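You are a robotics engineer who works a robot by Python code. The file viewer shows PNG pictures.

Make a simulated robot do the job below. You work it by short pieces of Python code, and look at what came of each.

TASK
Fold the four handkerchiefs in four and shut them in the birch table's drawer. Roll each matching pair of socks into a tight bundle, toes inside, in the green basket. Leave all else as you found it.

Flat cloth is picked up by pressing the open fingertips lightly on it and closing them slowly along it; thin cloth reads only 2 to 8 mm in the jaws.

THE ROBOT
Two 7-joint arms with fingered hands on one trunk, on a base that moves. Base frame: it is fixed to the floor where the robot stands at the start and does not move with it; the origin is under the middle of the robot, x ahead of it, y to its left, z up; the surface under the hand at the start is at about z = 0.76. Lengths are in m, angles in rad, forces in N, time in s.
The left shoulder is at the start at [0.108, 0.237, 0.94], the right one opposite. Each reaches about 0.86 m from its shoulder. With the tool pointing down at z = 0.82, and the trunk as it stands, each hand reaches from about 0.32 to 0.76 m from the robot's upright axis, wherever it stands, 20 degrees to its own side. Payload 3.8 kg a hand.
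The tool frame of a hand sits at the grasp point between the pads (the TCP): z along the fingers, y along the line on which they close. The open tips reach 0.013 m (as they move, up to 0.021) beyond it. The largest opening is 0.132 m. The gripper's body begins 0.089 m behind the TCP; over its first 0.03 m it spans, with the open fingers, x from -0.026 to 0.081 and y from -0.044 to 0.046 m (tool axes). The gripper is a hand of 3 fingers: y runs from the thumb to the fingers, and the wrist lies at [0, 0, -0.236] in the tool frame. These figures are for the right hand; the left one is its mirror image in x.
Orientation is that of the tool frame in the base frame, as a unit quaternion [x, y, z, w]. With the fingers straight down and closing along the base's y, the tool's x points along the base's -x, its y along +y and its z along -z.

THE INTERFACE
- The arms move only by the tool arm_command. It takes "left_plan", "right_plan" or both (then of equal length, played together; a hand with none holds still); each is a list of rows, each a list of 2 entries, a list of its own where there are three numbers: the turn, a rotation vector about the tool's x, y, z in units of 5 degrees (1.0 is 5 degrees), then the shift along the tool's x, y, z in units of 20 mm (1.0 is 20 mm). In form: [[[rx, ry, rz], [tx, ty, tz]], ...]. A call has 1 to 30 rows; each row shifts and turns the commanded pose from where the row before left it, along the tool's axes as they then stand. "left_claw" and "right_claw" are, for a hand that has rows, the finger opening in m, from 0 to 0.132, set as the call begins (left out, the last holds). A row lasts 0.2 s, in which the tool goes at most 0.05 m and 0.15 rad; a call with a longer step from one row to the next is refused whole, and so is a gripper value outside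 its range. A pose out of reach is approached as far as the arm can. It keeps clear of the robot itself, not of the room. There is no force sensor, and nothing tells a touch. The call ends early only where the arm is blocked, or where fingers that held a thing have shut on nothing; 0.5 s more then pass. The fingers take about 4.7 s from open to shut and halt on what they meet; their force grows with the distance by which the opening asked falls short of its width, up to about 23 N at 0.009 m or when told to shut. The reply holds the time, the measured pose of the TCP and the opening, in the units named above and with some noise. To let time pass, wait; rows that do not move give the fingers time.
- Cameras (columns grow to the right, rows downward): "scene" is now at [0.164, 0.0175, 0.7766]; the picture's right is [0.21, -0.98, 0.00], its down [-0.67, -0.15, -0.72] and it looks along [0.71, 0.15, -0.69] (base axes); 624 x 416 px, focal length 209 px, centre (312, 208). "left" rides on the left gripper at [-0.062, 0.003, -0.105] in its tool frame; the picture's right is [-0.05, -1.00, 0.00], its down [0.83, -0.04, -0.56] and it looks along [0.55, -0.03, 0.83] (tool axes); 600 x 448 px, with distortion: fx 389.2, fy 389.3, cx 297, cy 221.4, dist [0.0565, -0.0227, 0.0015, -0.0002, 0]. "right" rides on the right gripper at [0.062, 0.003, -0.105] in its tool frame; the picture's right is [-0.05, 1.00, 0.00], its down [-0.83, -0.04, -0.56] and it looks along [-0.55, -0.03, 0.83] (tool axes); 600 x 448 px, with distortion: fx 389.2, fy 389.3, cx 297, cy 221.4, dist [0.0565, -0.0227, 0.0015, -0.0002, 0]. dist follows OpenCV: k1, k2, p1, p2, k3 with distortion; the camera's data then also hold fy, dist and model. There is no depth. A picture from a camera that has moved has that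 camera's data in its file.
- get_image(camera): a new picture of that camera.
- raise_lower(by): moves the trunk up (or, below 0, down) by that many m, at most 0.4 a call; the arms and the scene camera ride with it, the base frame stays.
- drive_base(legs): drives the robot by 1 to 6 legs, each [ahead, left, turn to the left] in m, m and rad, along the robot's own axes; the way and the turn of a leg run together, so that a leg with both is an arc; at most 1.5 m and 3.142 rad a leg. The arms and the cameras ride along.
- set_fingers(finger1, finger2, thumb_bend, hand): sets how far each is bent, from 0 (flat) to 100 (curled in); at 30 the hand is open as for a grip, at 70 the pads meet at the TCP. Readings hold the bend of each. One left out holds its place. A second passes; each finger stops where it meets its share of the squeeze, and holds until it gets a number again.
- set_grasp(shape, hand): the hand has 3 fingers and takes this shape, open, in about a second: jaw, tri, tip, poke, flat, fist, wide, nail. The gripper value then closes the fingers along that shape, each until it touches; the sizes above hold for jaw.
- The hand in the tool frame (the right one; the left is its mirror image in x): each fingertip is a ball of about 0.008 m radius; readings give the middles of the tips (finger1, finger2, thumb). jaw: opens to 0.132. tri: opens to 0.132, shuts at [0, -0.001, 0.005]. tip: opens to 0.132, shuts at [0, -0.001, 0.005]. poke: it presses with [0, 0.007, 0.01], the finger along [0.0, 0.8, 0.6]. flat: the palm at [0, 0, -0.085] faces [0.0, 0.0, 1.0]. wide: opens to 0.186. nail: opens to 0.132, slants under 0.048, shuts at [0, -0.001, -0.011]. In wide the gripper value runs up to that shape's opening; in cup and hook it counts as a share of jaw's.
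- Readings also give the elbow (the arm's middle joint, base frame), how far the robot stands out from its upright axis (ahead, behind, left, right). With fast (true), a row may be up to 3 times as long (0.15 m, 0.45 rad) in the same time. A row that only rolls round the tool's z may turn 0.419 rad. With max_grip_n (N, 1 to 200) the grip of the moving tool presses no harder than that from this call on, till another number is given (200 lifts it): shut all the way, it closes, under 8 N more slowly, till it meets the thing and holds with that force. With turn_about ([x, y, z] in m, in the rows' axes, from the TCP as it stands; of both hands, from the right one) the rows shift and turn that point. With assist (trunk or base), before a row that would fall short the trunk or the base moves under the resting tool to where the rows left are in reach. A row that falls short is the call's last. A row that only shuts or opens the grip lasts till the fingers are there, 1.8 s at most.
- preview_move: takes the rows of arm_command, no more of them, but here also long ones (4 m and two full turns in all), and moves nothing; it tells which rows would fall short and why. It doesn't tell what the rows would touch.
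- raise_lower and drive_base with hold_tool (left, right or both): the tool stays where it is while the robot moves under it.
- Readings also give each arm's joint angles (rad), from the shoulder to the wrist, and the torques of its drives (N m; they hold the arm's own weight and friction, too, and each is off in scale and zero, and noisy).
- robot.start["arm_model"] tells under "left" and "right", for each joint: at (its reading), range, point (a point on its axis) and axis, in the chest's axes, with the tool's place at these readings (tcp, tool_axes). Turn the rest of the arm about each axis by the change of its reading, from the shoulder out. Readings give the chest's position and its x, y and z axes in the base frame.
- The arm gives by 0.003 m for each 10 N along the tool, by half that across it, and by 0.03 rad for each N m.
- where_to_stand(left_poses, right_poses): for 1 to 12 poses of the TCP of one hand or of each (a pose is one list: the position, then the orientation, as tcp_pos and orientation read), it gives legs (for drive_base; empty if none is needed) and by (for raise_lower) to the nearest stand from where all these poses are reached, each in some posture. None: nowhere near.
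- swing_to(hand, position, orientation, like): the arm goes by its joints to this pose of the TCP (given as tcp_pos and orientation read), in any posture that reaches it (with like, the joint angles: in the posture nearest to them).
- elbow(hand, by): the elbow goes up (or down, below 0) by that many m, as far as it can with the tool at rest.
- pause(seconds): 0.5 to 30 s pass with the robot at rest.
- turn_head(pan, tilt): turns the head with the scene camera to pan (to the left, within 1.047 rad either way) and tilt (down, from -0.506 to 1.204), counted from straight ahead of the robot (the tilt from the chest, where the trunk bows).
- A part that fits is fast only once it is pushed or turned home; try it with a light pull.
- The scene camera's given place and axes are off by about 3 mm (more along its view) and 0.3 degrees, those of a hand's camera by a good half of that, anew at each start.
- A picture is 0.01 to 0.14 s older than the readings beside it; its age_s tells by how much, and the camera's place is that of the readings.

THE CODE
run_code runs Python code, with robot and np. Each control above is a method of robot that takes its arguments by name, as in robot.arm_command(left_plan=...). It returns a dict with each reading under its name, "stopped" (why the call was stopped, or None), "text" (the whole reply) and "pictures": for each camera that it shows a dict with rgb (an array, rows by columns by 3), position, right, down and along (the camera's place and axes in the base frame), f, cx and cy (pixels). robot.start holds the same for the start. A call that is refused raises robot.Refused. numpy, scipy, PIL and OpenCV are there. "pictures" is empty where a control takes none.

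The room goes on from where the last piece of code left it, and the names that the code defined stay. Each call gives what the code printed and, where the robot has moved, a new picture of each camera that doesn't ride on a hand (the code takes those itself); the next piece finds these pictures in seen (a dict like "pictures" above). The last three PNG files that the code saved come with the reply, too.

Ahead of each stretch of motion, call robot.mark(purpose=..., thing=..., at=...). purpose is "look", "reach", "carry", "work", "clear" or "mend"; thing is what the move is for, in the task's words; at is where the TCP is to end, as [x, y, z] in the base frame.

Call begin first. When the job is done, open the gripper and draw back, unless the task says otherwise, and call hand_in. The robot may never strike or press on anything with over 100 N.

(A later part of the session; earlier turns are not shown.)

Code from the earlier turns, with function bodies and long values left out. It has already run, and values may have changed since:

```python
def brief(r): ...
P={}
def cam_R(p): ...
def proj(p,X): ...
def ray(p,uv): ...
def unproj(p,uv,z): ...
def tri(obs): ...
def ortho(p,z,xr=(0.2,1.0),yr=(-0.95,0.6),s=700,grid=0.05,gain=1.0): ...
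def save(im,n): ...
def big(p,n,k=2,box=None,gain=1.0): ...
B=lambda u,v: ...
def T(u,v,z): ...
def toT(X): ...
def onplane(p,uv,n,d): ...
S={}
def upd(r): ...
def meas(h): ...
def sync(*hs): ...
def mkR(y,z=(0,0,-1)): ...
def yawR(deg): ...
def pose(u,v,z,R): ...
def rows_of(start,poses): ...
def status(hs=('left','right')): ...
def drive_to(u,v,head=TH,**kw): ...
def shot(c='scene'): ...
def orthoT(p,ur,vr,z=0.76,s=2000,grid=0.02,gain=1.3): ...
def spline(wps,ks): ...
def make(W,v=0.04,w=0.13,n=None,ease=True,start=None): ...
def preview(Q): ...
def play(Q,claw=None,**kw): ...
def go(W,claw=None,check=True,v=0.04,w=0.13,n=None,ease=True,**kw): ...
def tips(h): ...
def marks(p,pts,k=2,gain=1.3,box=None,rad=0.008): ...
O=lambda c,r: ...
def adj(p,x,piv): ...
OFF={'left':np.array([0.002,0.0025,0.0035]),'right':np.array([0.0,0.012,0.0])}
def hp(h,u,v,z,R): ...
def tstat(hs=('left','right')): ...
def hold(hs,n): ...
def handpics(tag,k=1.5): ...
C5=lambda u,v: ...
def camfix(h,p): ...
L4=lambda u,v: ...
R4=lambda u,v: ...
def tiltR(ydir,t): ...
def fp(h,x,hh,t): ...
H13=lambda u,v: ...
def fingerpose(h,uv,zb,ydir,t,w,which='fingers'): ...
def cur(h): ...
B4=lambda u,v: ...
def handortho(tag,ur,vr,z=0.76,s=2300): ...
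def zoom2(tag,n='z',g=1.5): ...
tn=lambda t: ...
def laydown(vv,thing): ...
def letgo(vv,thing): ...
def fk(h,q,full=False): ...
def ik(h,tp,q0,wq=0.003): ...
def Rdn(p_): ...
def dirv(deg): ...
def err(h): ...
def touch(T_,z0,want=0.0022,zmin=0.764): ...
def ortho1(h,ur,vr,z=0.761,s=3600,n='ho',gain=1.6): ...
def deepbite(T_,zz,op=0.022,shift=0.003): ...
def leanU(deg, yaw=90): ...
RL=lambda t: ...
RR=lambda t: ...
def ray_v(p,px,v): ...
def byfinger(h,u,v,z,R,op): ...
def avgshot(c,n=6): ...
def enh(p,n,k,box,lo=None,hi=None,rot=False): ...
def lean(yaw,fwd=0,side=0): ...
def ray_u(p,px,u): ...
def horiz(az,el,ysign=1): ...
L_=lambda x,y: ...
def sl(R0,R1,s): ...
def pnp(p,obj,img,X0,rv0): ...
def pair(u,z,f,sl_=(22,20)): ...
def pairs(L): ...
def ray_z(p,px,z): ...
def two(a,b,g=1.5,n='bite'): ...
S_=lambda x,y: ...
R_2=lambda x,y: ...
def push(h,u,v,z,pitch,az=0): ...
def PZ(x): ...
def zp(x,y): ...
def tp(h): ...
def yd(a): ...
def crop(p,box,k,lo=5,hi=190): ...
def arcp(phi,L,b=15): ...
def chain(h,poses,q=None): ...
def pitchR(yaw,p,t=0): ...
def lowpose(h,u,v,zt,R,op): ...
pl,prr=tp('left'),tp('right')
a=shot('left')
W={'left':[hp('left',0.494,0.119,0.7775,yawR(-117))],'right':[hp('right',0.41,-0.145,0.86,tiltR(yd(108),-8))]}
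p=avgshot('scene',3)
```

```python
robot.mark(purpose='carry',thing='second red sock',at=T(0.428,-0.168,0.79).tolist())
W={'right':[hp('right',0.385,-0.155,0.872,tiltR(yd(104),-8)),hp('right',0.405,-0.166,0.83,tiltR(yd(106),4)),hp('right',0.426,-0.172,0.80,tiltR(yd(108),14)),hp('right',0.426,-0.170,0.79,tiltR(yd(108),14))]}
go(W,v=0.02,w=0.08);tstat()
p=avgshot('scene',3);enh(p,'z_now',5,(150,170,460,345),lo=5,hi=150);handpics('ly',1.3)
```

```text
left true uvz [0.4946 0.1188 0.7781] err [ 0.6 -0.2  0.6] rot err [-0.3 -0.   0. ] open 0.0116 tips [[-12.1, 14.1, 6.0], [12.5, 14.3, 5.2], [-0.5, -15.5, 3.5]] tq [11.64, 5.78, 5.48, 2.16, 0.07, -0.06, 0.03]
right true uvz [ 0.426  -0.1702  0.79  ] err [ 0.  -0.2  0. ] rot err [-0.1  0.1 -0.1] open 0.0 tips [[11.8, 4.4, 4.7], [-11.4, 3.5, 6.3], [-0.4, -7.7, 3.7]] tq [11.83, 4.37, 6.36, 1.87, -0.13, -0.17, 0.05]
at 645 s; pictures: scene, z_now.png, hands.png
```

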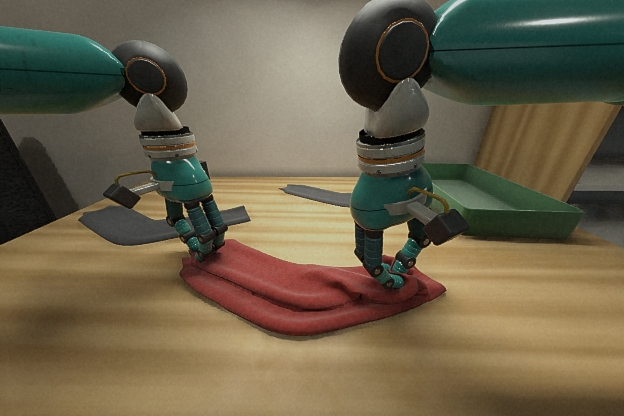

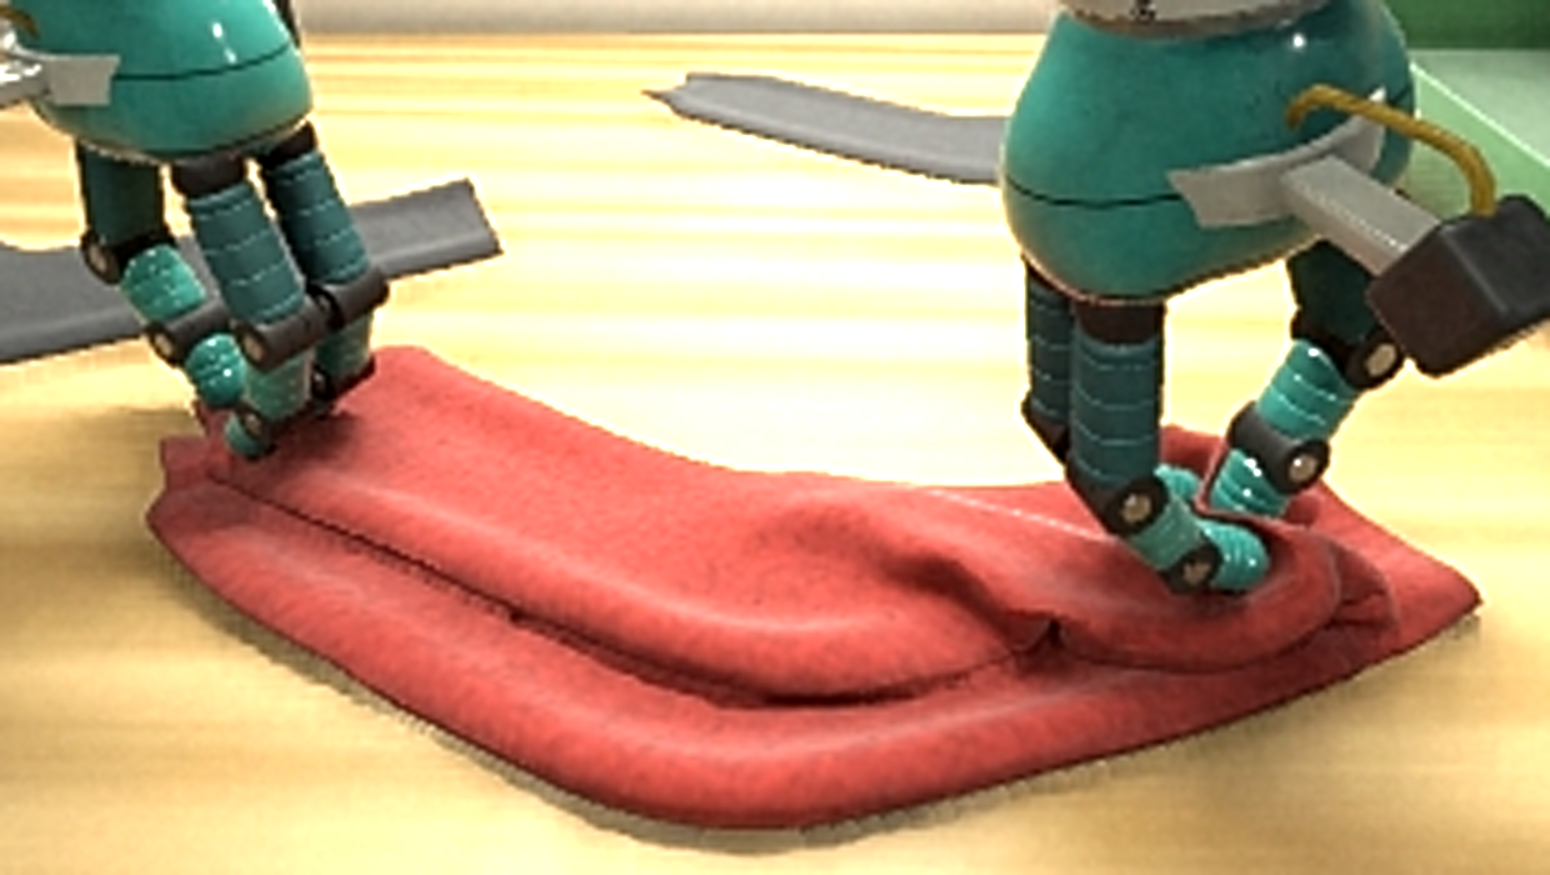

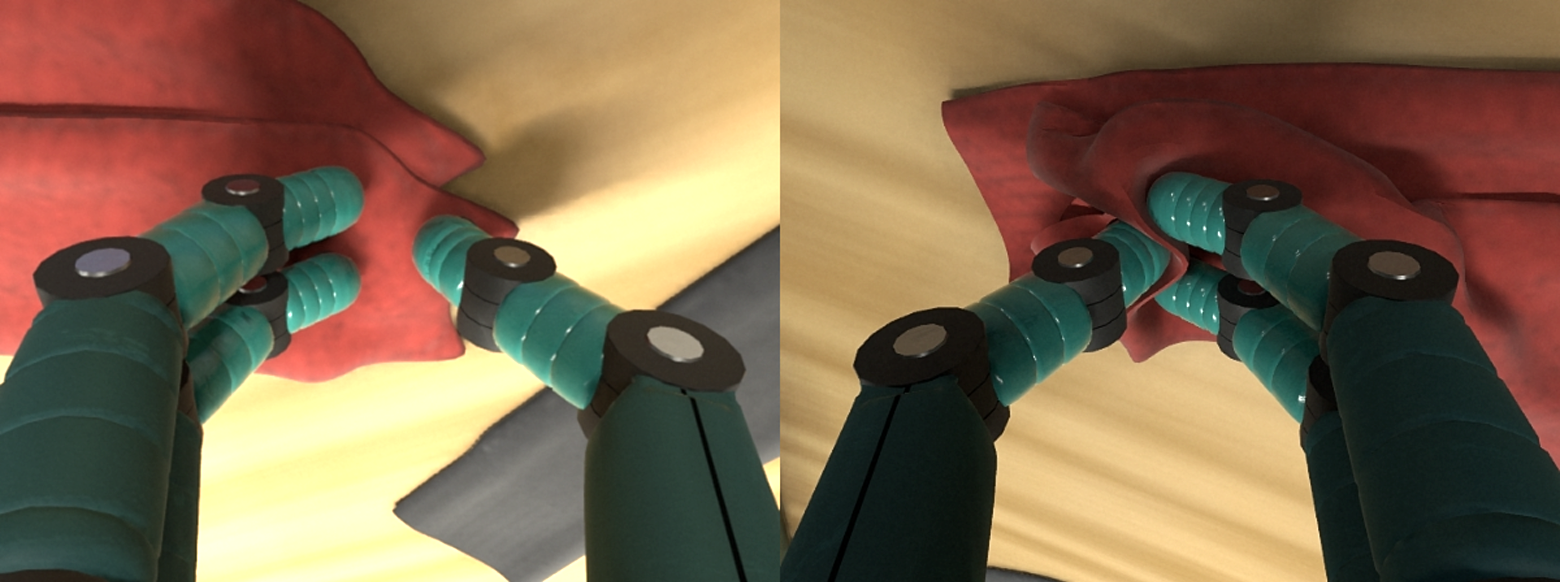

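```python
robot.mark(purpose='clear',thing='second red sock',at=T(0.44,-0.30,0.87).tolist())
go({'right':[hp('right',0.433,-0.181,0.785,tiltR(yd(108),3))]},n=3)
Q=make({'right':[hp('right',0.439,-0.199,0.782,yawR(108))]},n=7,ease=False)
play(Q,{'right':0.04});a=shot('right')
go({'right':[hp('right',0.44,-0.203,0.815,yawR(108)),hp('right',0.44,-0.30,0.87,tiltR(yd(100),-15))]},v=0.03)
p=avgshot('scene',4);P['w5']=p;enh(p,'z_now',5,(150,170,460,345),lo=5,hi=150);two(a,shot('right'),1.3)
save(orthoT(p,(0.30,0.58),(-0.30,0.18),z=0.767,s=3000,gain=1.6),'o1')
```

```text
at 650 s; pictures: scene, z_now.png, bite.png, o1.png
```

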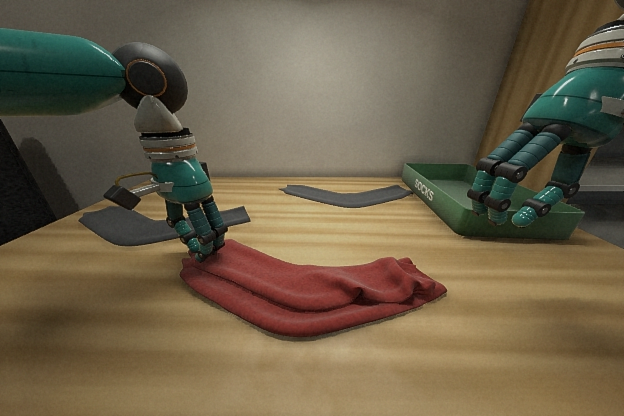

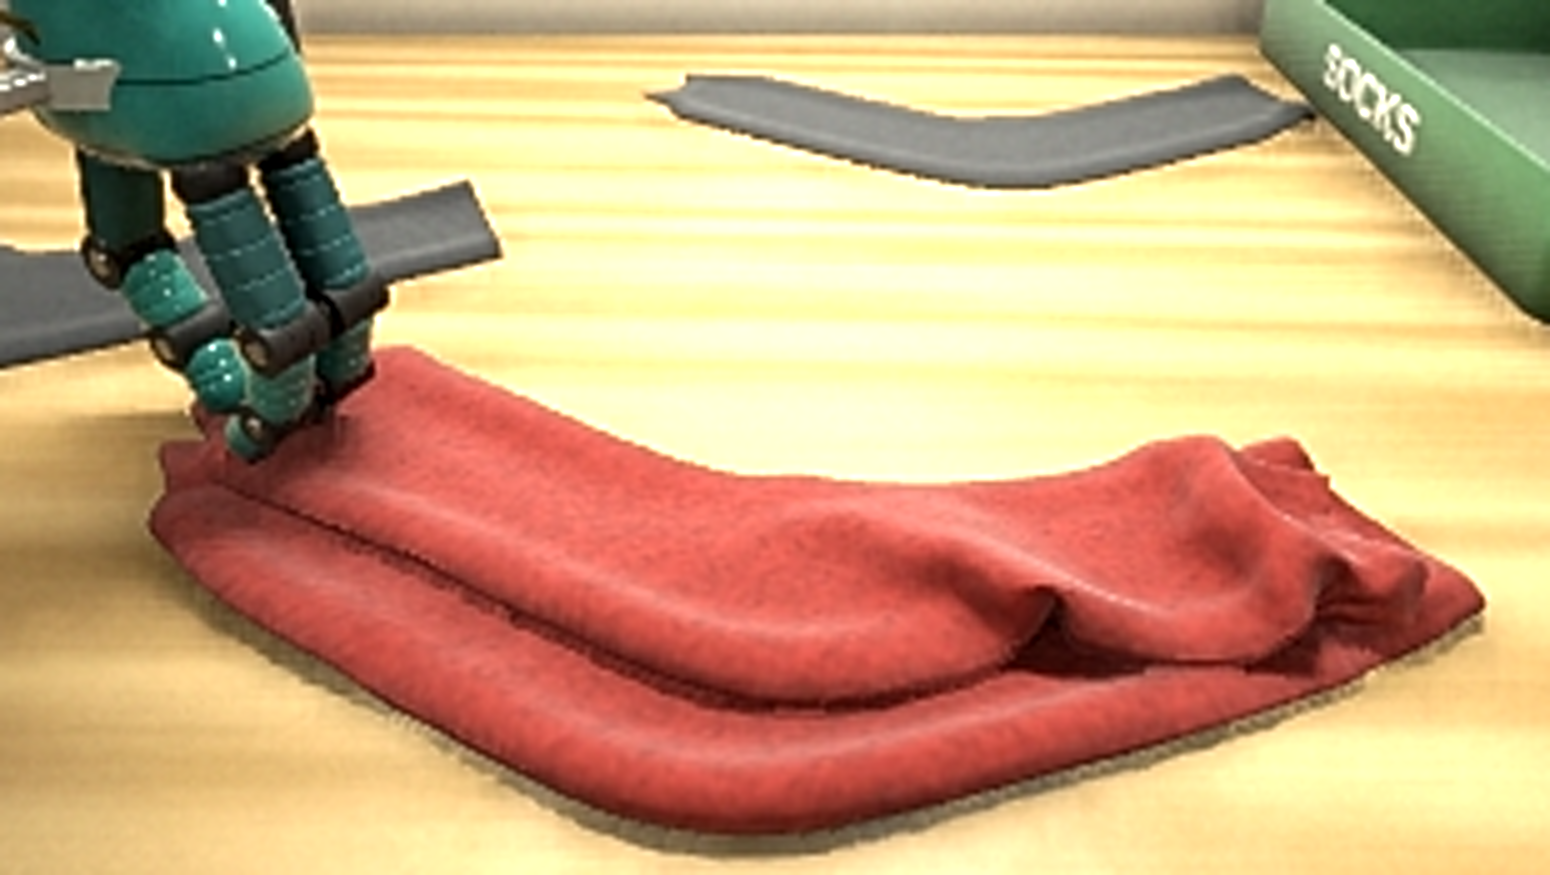

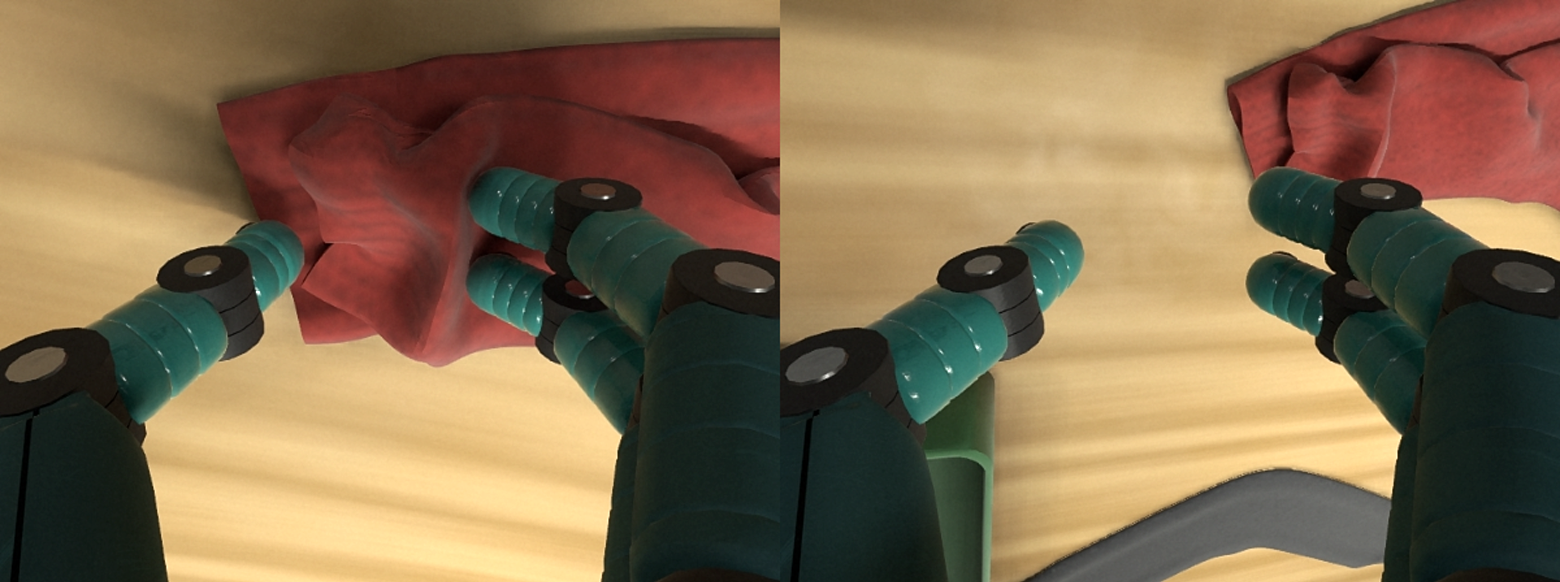

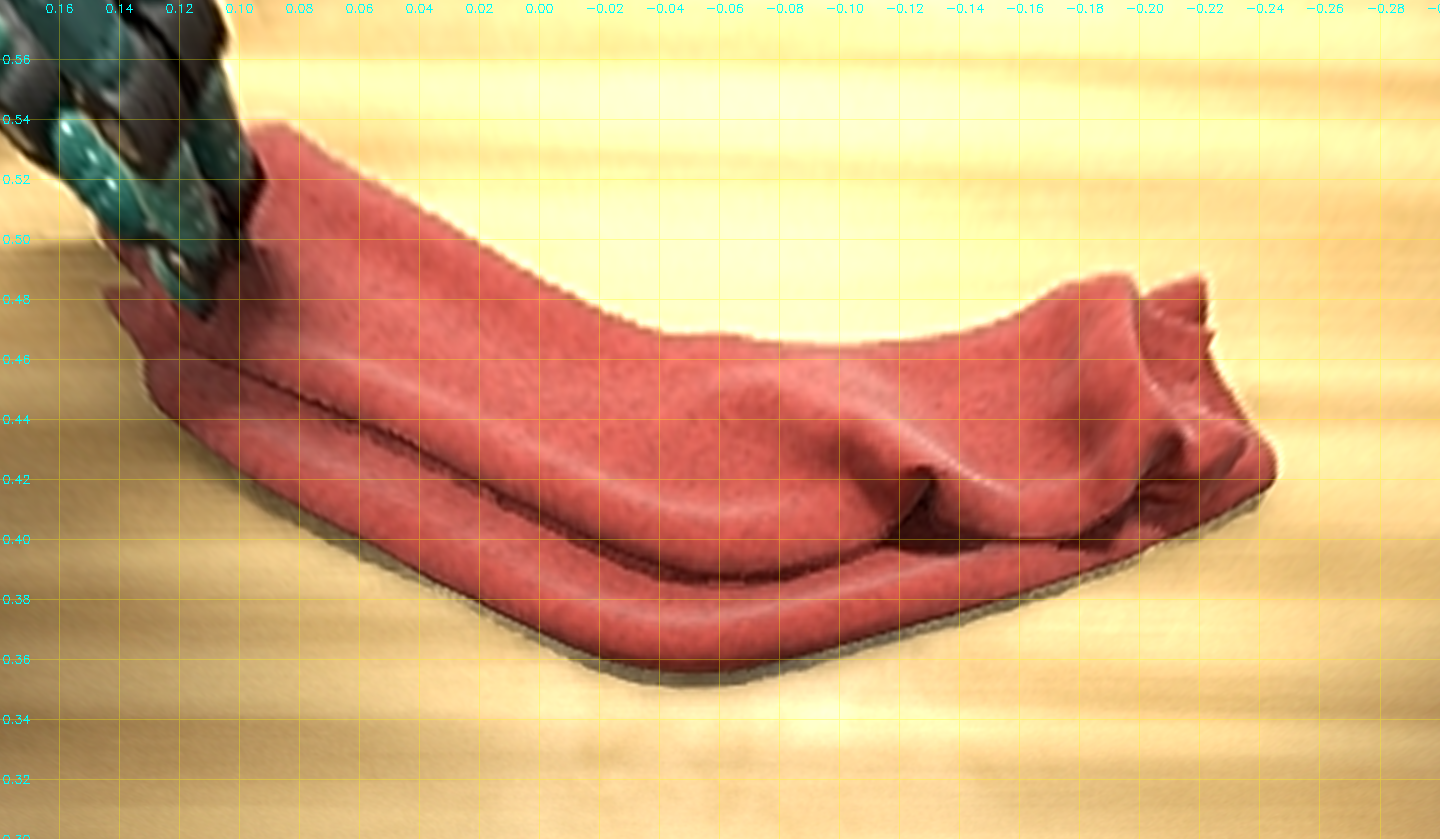

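```python
ortho1('left',(0.42,0.56),(0.02,0.18),z=0.766,s=7000,n='ho',gain=1.7);print(toT(tips('left'))+OFF['left'])
print(S['left_joint angles'],toT(S['left_elbow']))
```

```text
[[0.47679546 0.11211833 0.77287021]
 [0.49910746 0.10040102 0.77255522]
 [0.50106964 0.13286014 0.77413179]]
[1.279, 0.981, -0.997, 1.843, 1.262, -1.56, -0.96] [0.32833435 0.36678574 1.0221    ]
at 650 s; pictures: ho.png
```

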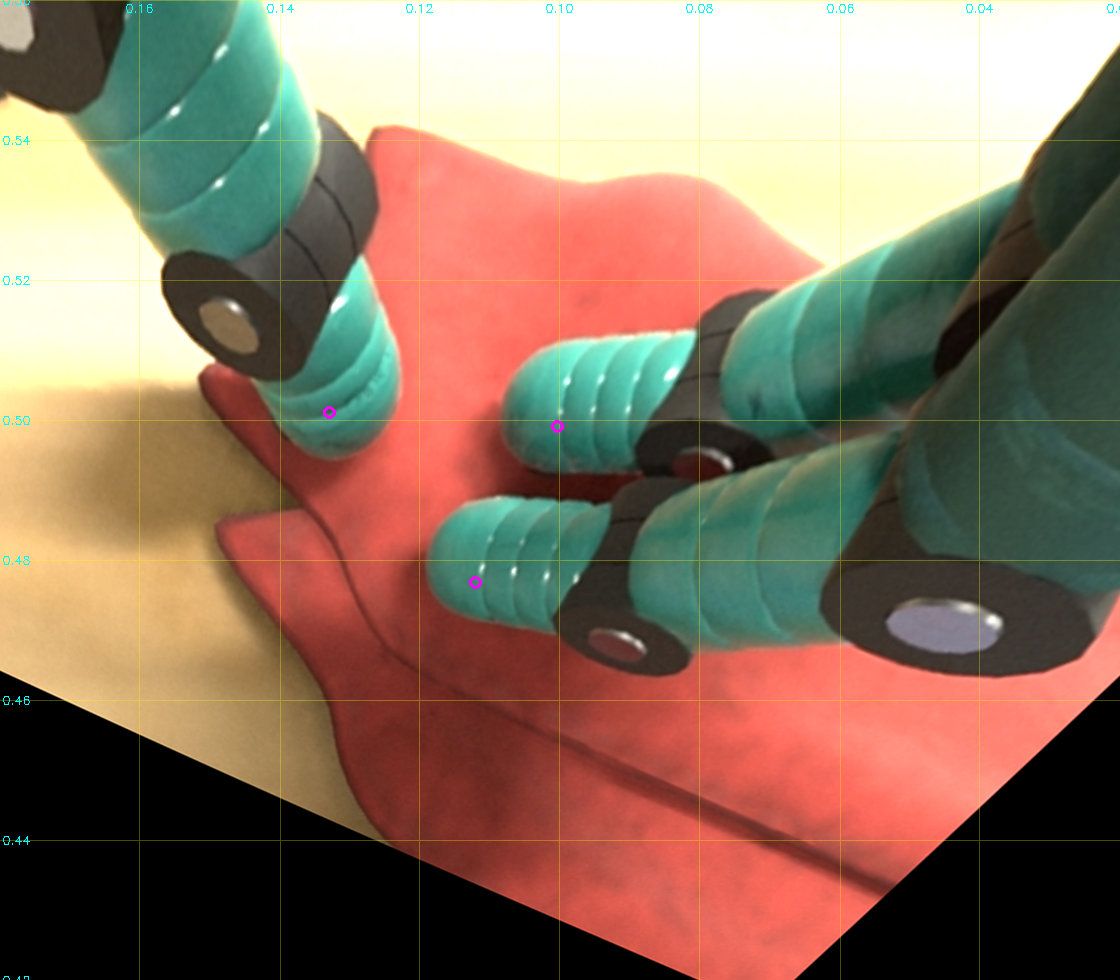

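```python
R=yawR(-118);d=np.array(yd(62))
robot.mark(purpose='work',thing='red socks, first fold at the toes',at=T(0.468,0.072,0.776).tolist())
c=np.array([0.478,0.091])
Q={'left':[hp('left',0.494,0.118,0.786,R),hp('left',0.491,0.113,0.791,R),hp('left',0.486,0.104,0.793,R),hp('left',0.481,0.096,0.792,R),hp('left',*c,0.789,R),hp('left',*c,0.783,R),hp('left',*c,0.7755,R)]}
play({'left':Q['left'][:1]});play({'left':Q['left'][1:]},{'left':0.045});tstat(['left']);a=shot('left')
Q=make({'left':[hp('left',*(c-0.018*d),0.7755,R)]},n=8,ease=False);Q['left']+=[Q['left'][-1]]*2
play(Q,{'left':0.002});tstat(['left']);two(a,shot('left'),1.4)
p=avgshot('scene',3);enh(p,'z_now',9,(160,215,320,320),lo=5,hi=150)
```

```text
left true uvz [0.4777 0.0906 0.7772] err [-0.3 -0.4  1.7] rot err [ 0.  -0.3 -0. ] open 0.0442 tips [[-12.6, 30.5, 5.3], [11.7, 29.1, 4.8], [-0.2, -30.6, 3.9]] tq [10.4, 5.0, 4.95, 1.95, 0.02, 0.12, 0.02]
left true uvz [0.4699 0.0744 0.778 ] err [ 0.4 -0.7  2.5] rot err [ 0.1 -0.1  0.1] open 0.0 tips [[-11.7, 9.3, 6.1], [11.5, 5.4, 5.7], [0.4, -13.5, 5.1]] tq [9.49, 4.84, 4.0, 1.72, -0.15, -0.14, 0.04]
at 655 s; pictures: scene, bite.png, z_now.png
```

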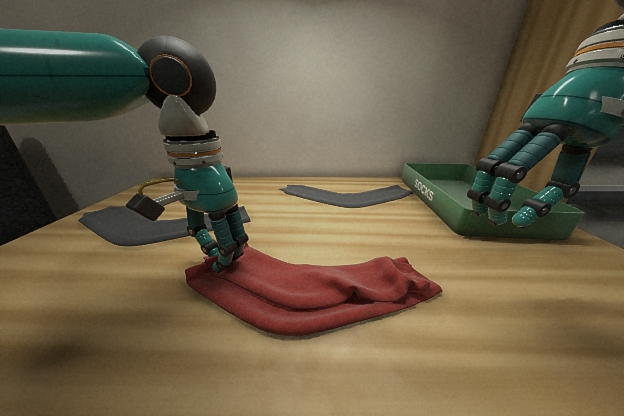

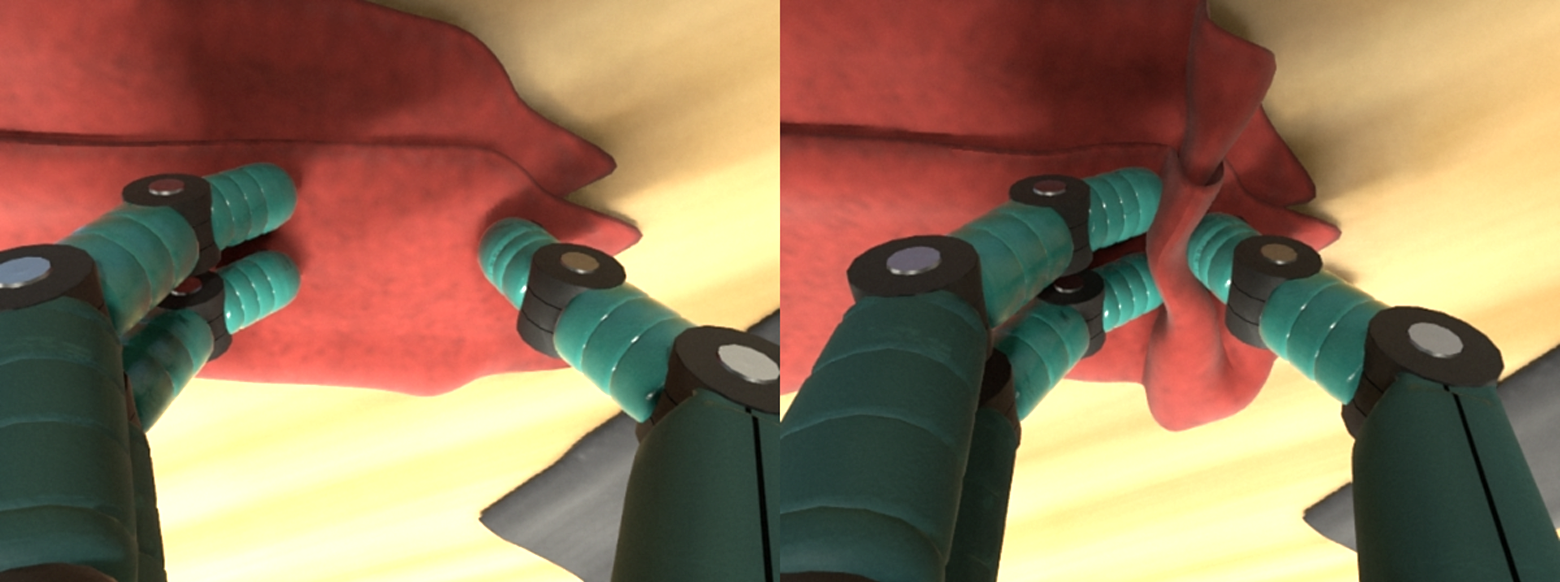

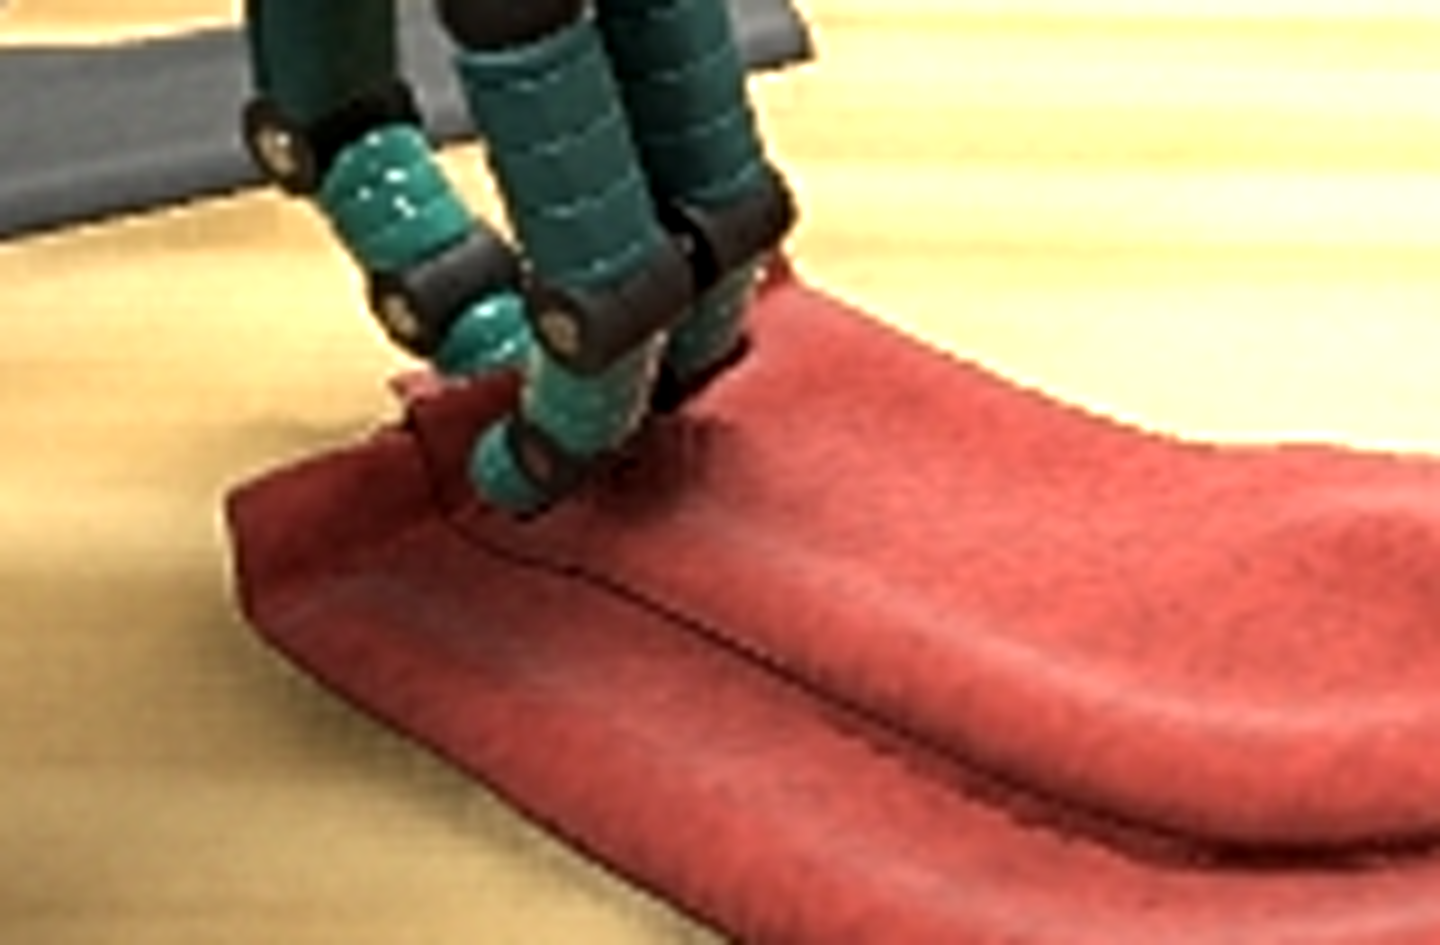

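```python
robot.mark(purpose='work',thing='red socks, rolling',at=T(0.474,0.118,0.785).tolist())
W={'left':[hp('left',0.470,0.078,0.795,tiltR(yd(-117),-14)),hp('left',0.471,0.088,0.806,tiltR(yd(-115),-36)),hp('left',0.473,0.104,0.797,tiltR(yd(-113),-52)),hp('left',0.474,0.120,0.786,tiltR(yd(-112),-55))]}
go(W,v=0.012,w=0.12);tstat(['left']);big(shot('left'),'ll',1.6,gain=1.3)
p=avgshot('scene',3);enh(p,'z_now',9,(130,205,300,315),lo=5,hi=150)
```

```text
left true uvz [0.4738 0.1202 0.7858] err [-0.2  0.2 -0.2] rot err [-0.2 -0.2 -0.1] open 0.0 tips [[-12.3, 7.1, 4.9], [12.7, 4.7, 4.5], [-0.2, -10.7, 4.1]] tq [10.23, 8.47, 5.54, 3.38, 0.69, -0.01, 0.1]
at 658 s; pictures: scene, ll.png, z_now.png
```

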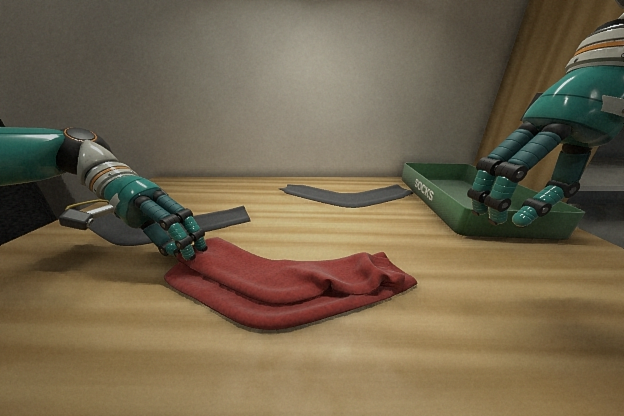

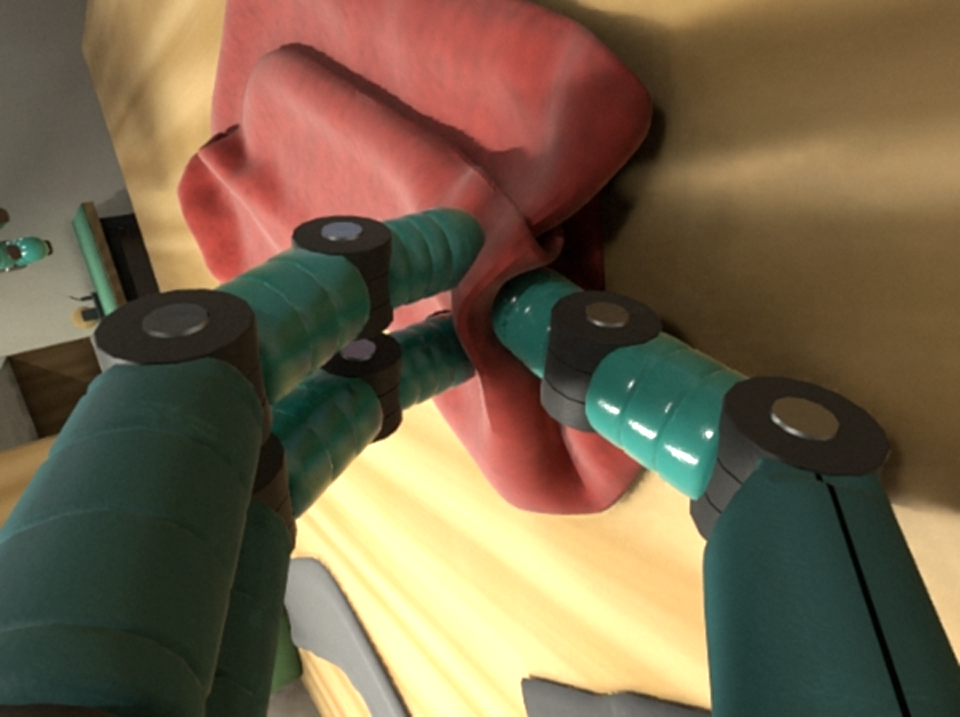

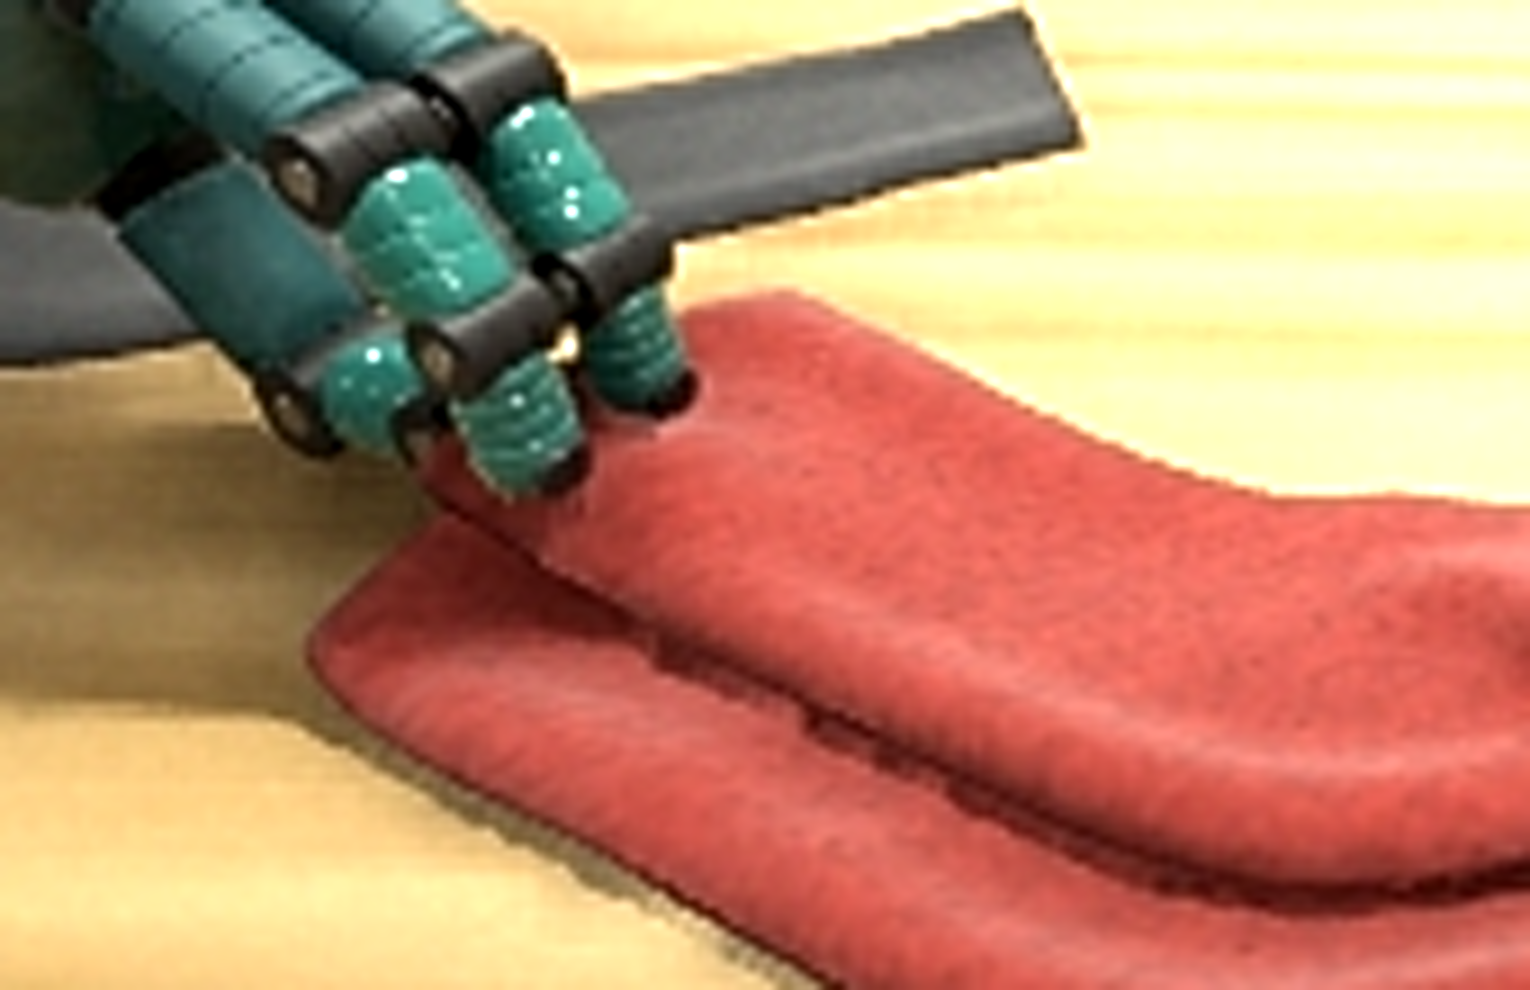

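```python
d=np.array(yd(68));f0=np.array([0.474,0.120])-0.0075*d
ts=[-52,-44,-36,-28,-20,-13,-8];ops=[0.003,0.008,0.013,0.018,0.022,0.022,0.022];zs=[0.788,0.787,0.786,0.785,0.784,0.783,0.783];ss=[0,0.001,0.002,0.003,0.004,0.005,0.005]
Q={'left':[byfinger('left',*(f0+s*d),z,tiltR(yd(-112),t),o) for t,o,z,s in zip(ts,ops,zs,ss)]}
play(Q,{'left':0.022});tstat(['left']);a=shot('left')
R=tiltR(yd(-112),3)
go({'left':[byfinger('left',*(f0+0.004*d),0.80,tiltR(yd(-112),-3),0.022),byfinger('left',*(f0-0.008*d),0.812,R,0.022)]},n=4)
two(a,shot('left'),1.4)
p=avgshot('scene',3);enh(p,'z_now',9,(130,205,300,315),lo=5,hi=150)
```

```text
left true uvz [0.4809 0.1365 0.785 ] err [ 0.5  0.8 -0.3] rot err [ 0.   0.1 -0.2] open 0.0206 tips [[-12.0, 15.8, 4.5], [11.9, 14.8, 3.5], [0.2, -16.9, 2.4]] tq [11.8, 5.65, 5.87, 2.04, 0.27, -0.04, 0.02]
at 661 s; pictures: scene, bite.png, z_now.png
```

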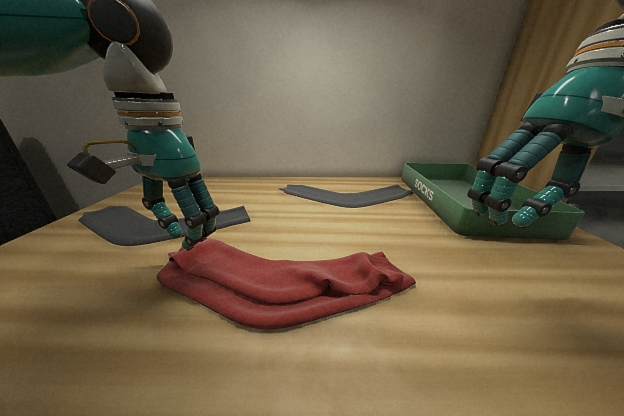

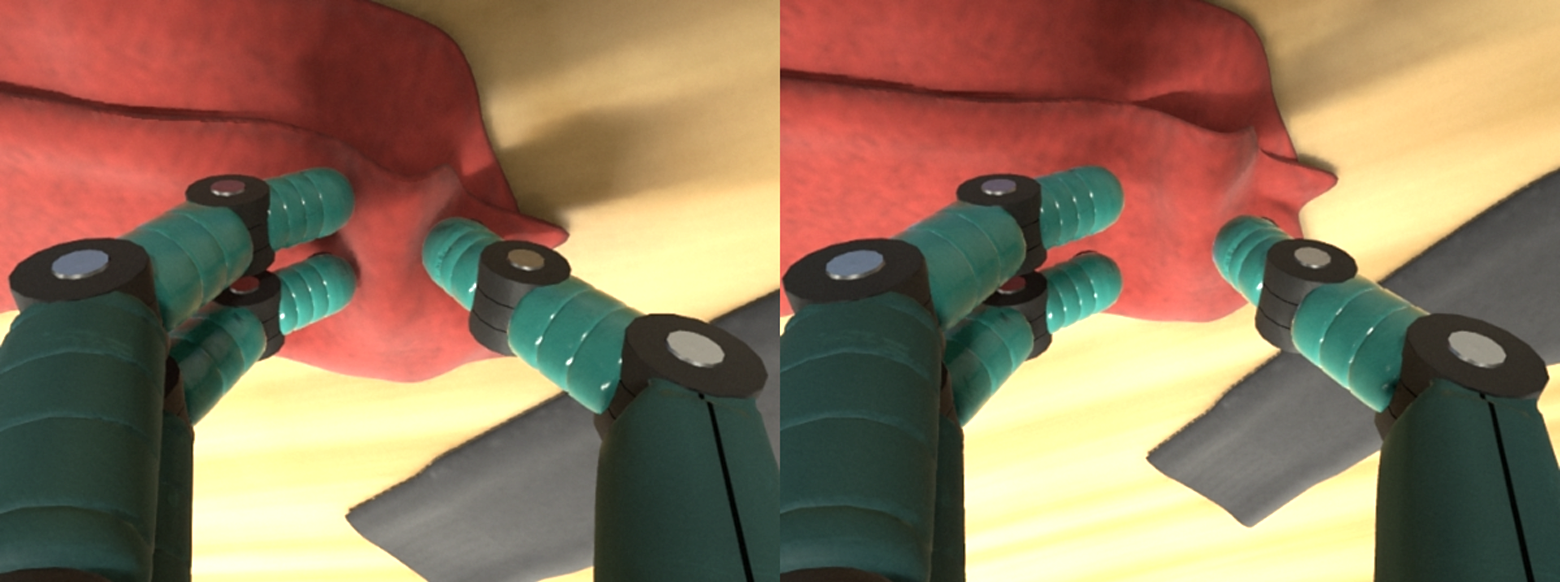

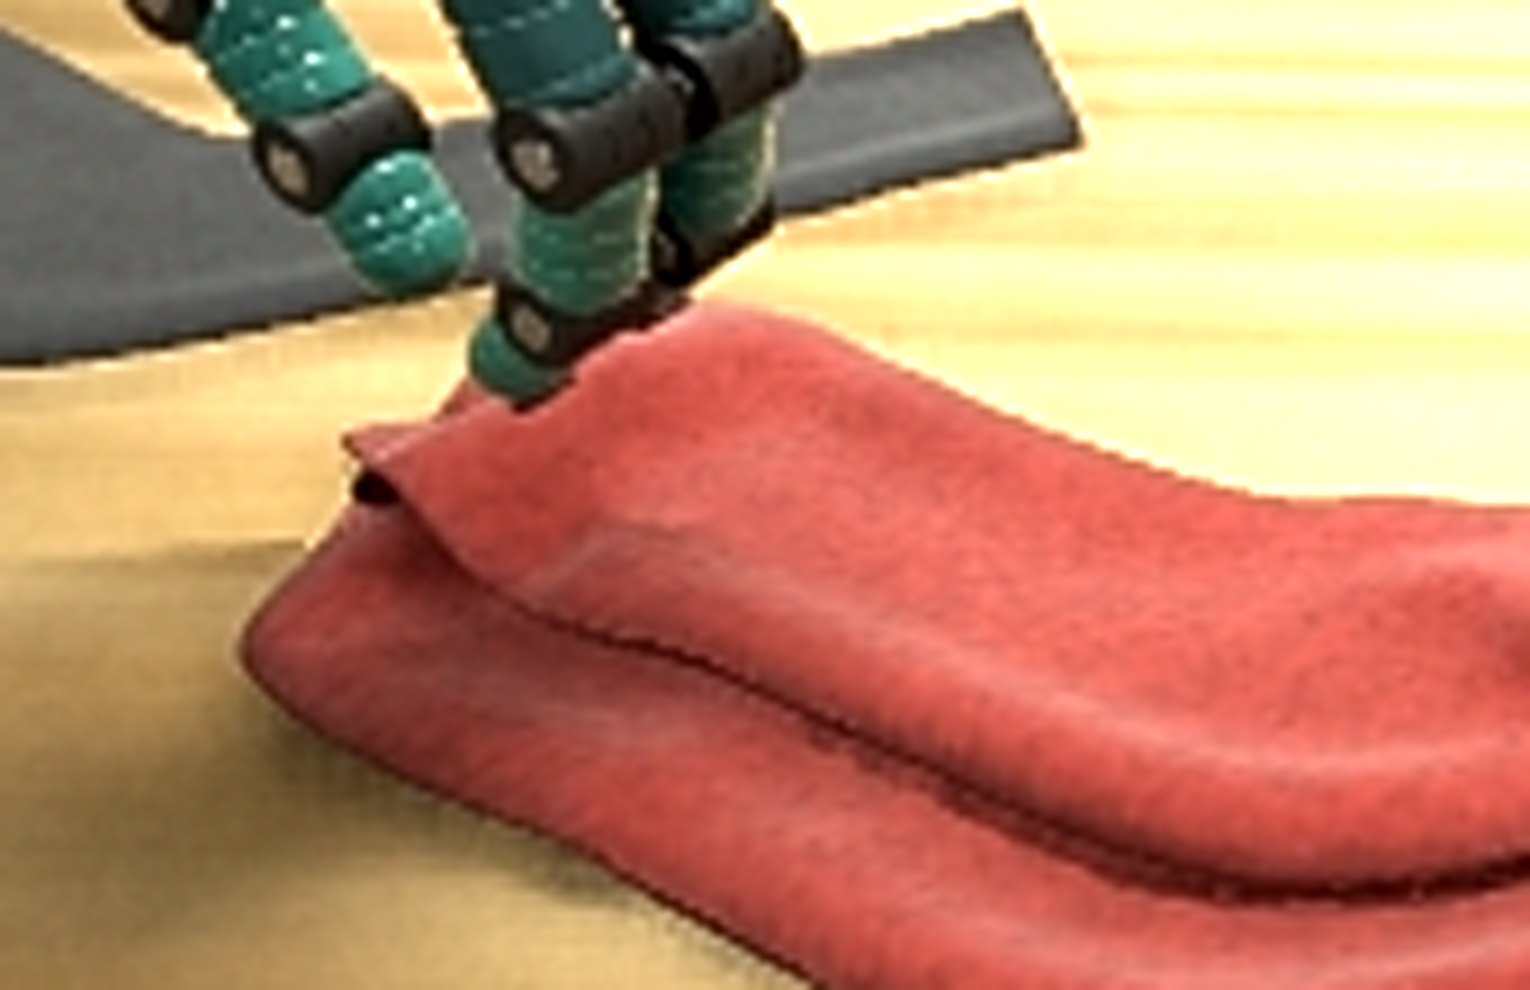

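```python
ortho1('left',(0.40,0.56),(0.02,0.20),z=0.770,s=6000,n='ho',gain=1.6)
pl=avgshot('left',3);enh(pl,'ll',3.2,(150,0,480,270),lo=10,hi=200)
```

```text
at 661 s; pictures: ho.png, ll.png
```

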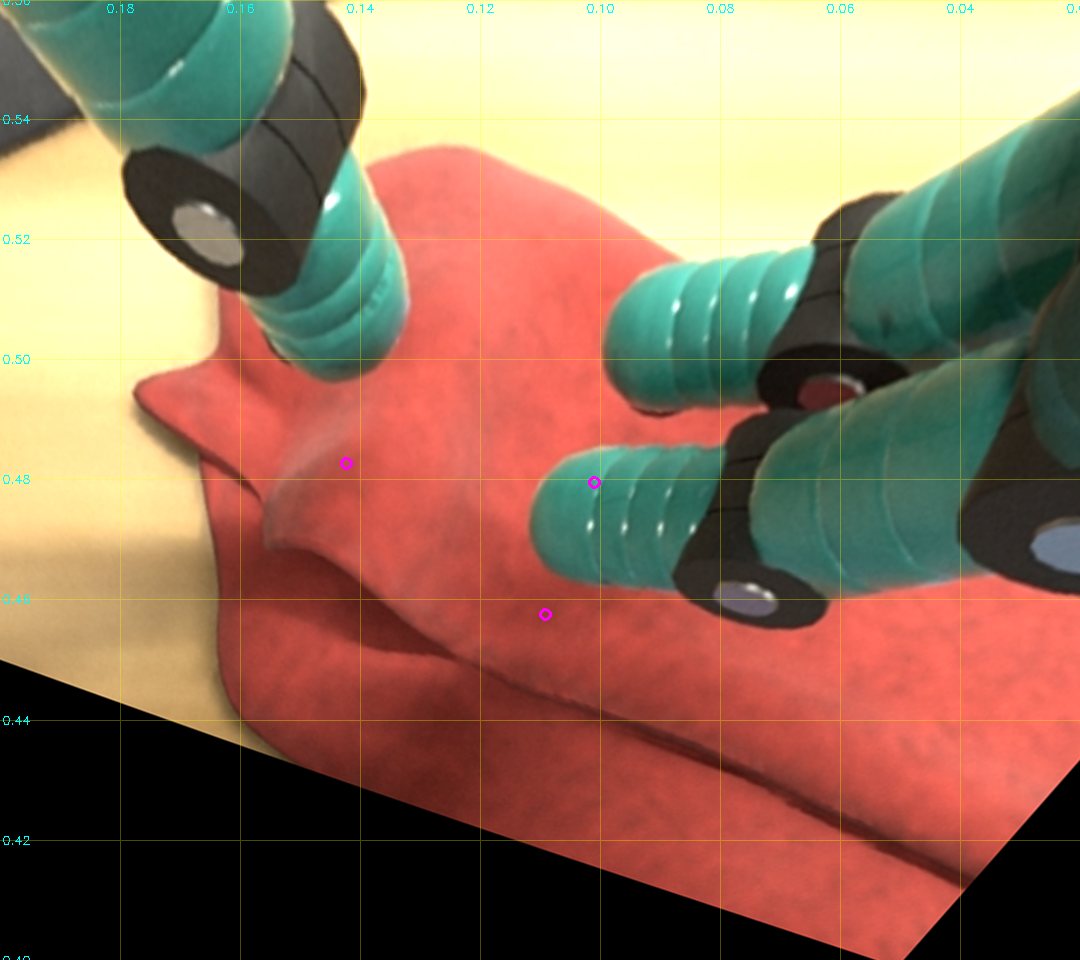

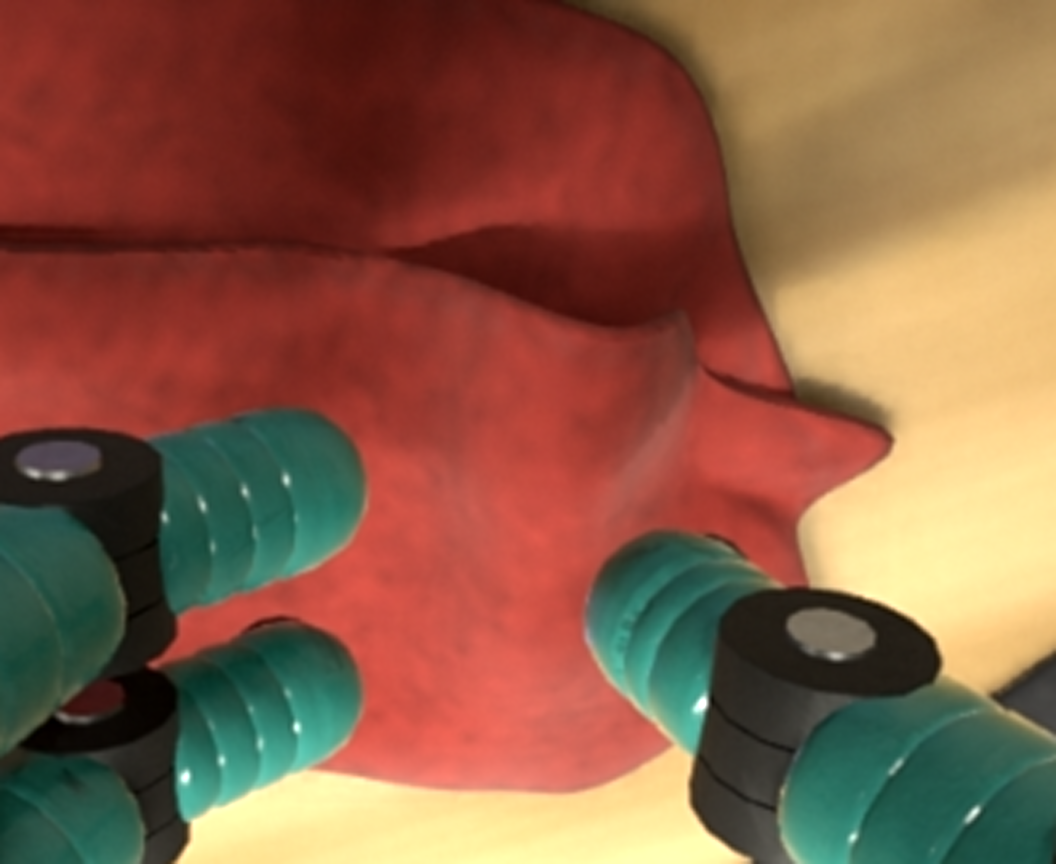

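```python
def jawpose(h,c,zc,yaw,t):
    """pose with the point midway between the tip centres at (c,zc)"""
    R=tiltR(yd(yaw),t);o=toT(R.apply([0,-0.0005,0.0045]));return hp(h,c[0]-o[0],c[1]-o[1],zc-o[2],R)
def bythumb(h,c,zc,yaw,t,op):
    R=tiltR(yd(yaw),t);o=toT(R.apply([0,-op/2-0.009,0.004]));return hp(h,c[0]-o[0],c[1]-o[1],zc-o[2],R)
def tipsT(h): return (toT(tips(h))+OFF[h]).round(4)
yaw=-108;d=np.array(yd(72));th=np.array([0.483,0.182])
robot.mark(purpose='work',thing='red socks, rolling',at=T(0.474,0.155,0.775).tolist())
W={'left':[bythumb('left',th,0.80,yaw,-2,0.064),bythumb('left',th,0.782,yaw,-3,0.064),bythumb('left',th,0.7672,yaw,-3,0.064)]}
go(W,claw={'left':0.064},n=9);print(tipsT('left'),err('left'));a=shot('left')
ops=np.maximum(0.064-0.0056*np.arange(1,13),0.006)
Q={'left':[bythumb('left',th-d*0.4*(0.064-o),0.7672+0.002*(0.064-o)/0.058,yaw,-3-3*(0.064-o)/0.058,o) for o in ops]}
play(Q,{'left':0.002});tstat(['left']);print(tipsT('left'));two(a,shot('left'),1.4)
p=avgshot('scene',3);enh(p,'z_now',9,(130,205,300,315),lo=5,hi=150)
```

```text
[[0.4465 0.1088 0.7725]
 [0.4696 0.1011 0.7728]
 [0.4831 0.1817 0.7693]] [ 0.00015501 -0.00011801  0.00235971]
left true uvz [0.4732 0.1485 0.7769] err [ 1.  -0.5  2.5] rot err [ 0.3  0.2 -0.1] open 0.0 tips [[-11.9, 4.8, 6.7], [12.3, 8.7, 7.2], [0.1, -13.5, 5.9]] tq [8.35, 6.38, 3.94, 1.53, -0.06, -0.14, -0.02]
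[[0.4603 0.1469 0.7707]
 [0.4821 0.1357 0.7707]
 [0.4773 0.1606 0.7697]]
at 666 s; pictures: scene, bite.png, z_now.png
```

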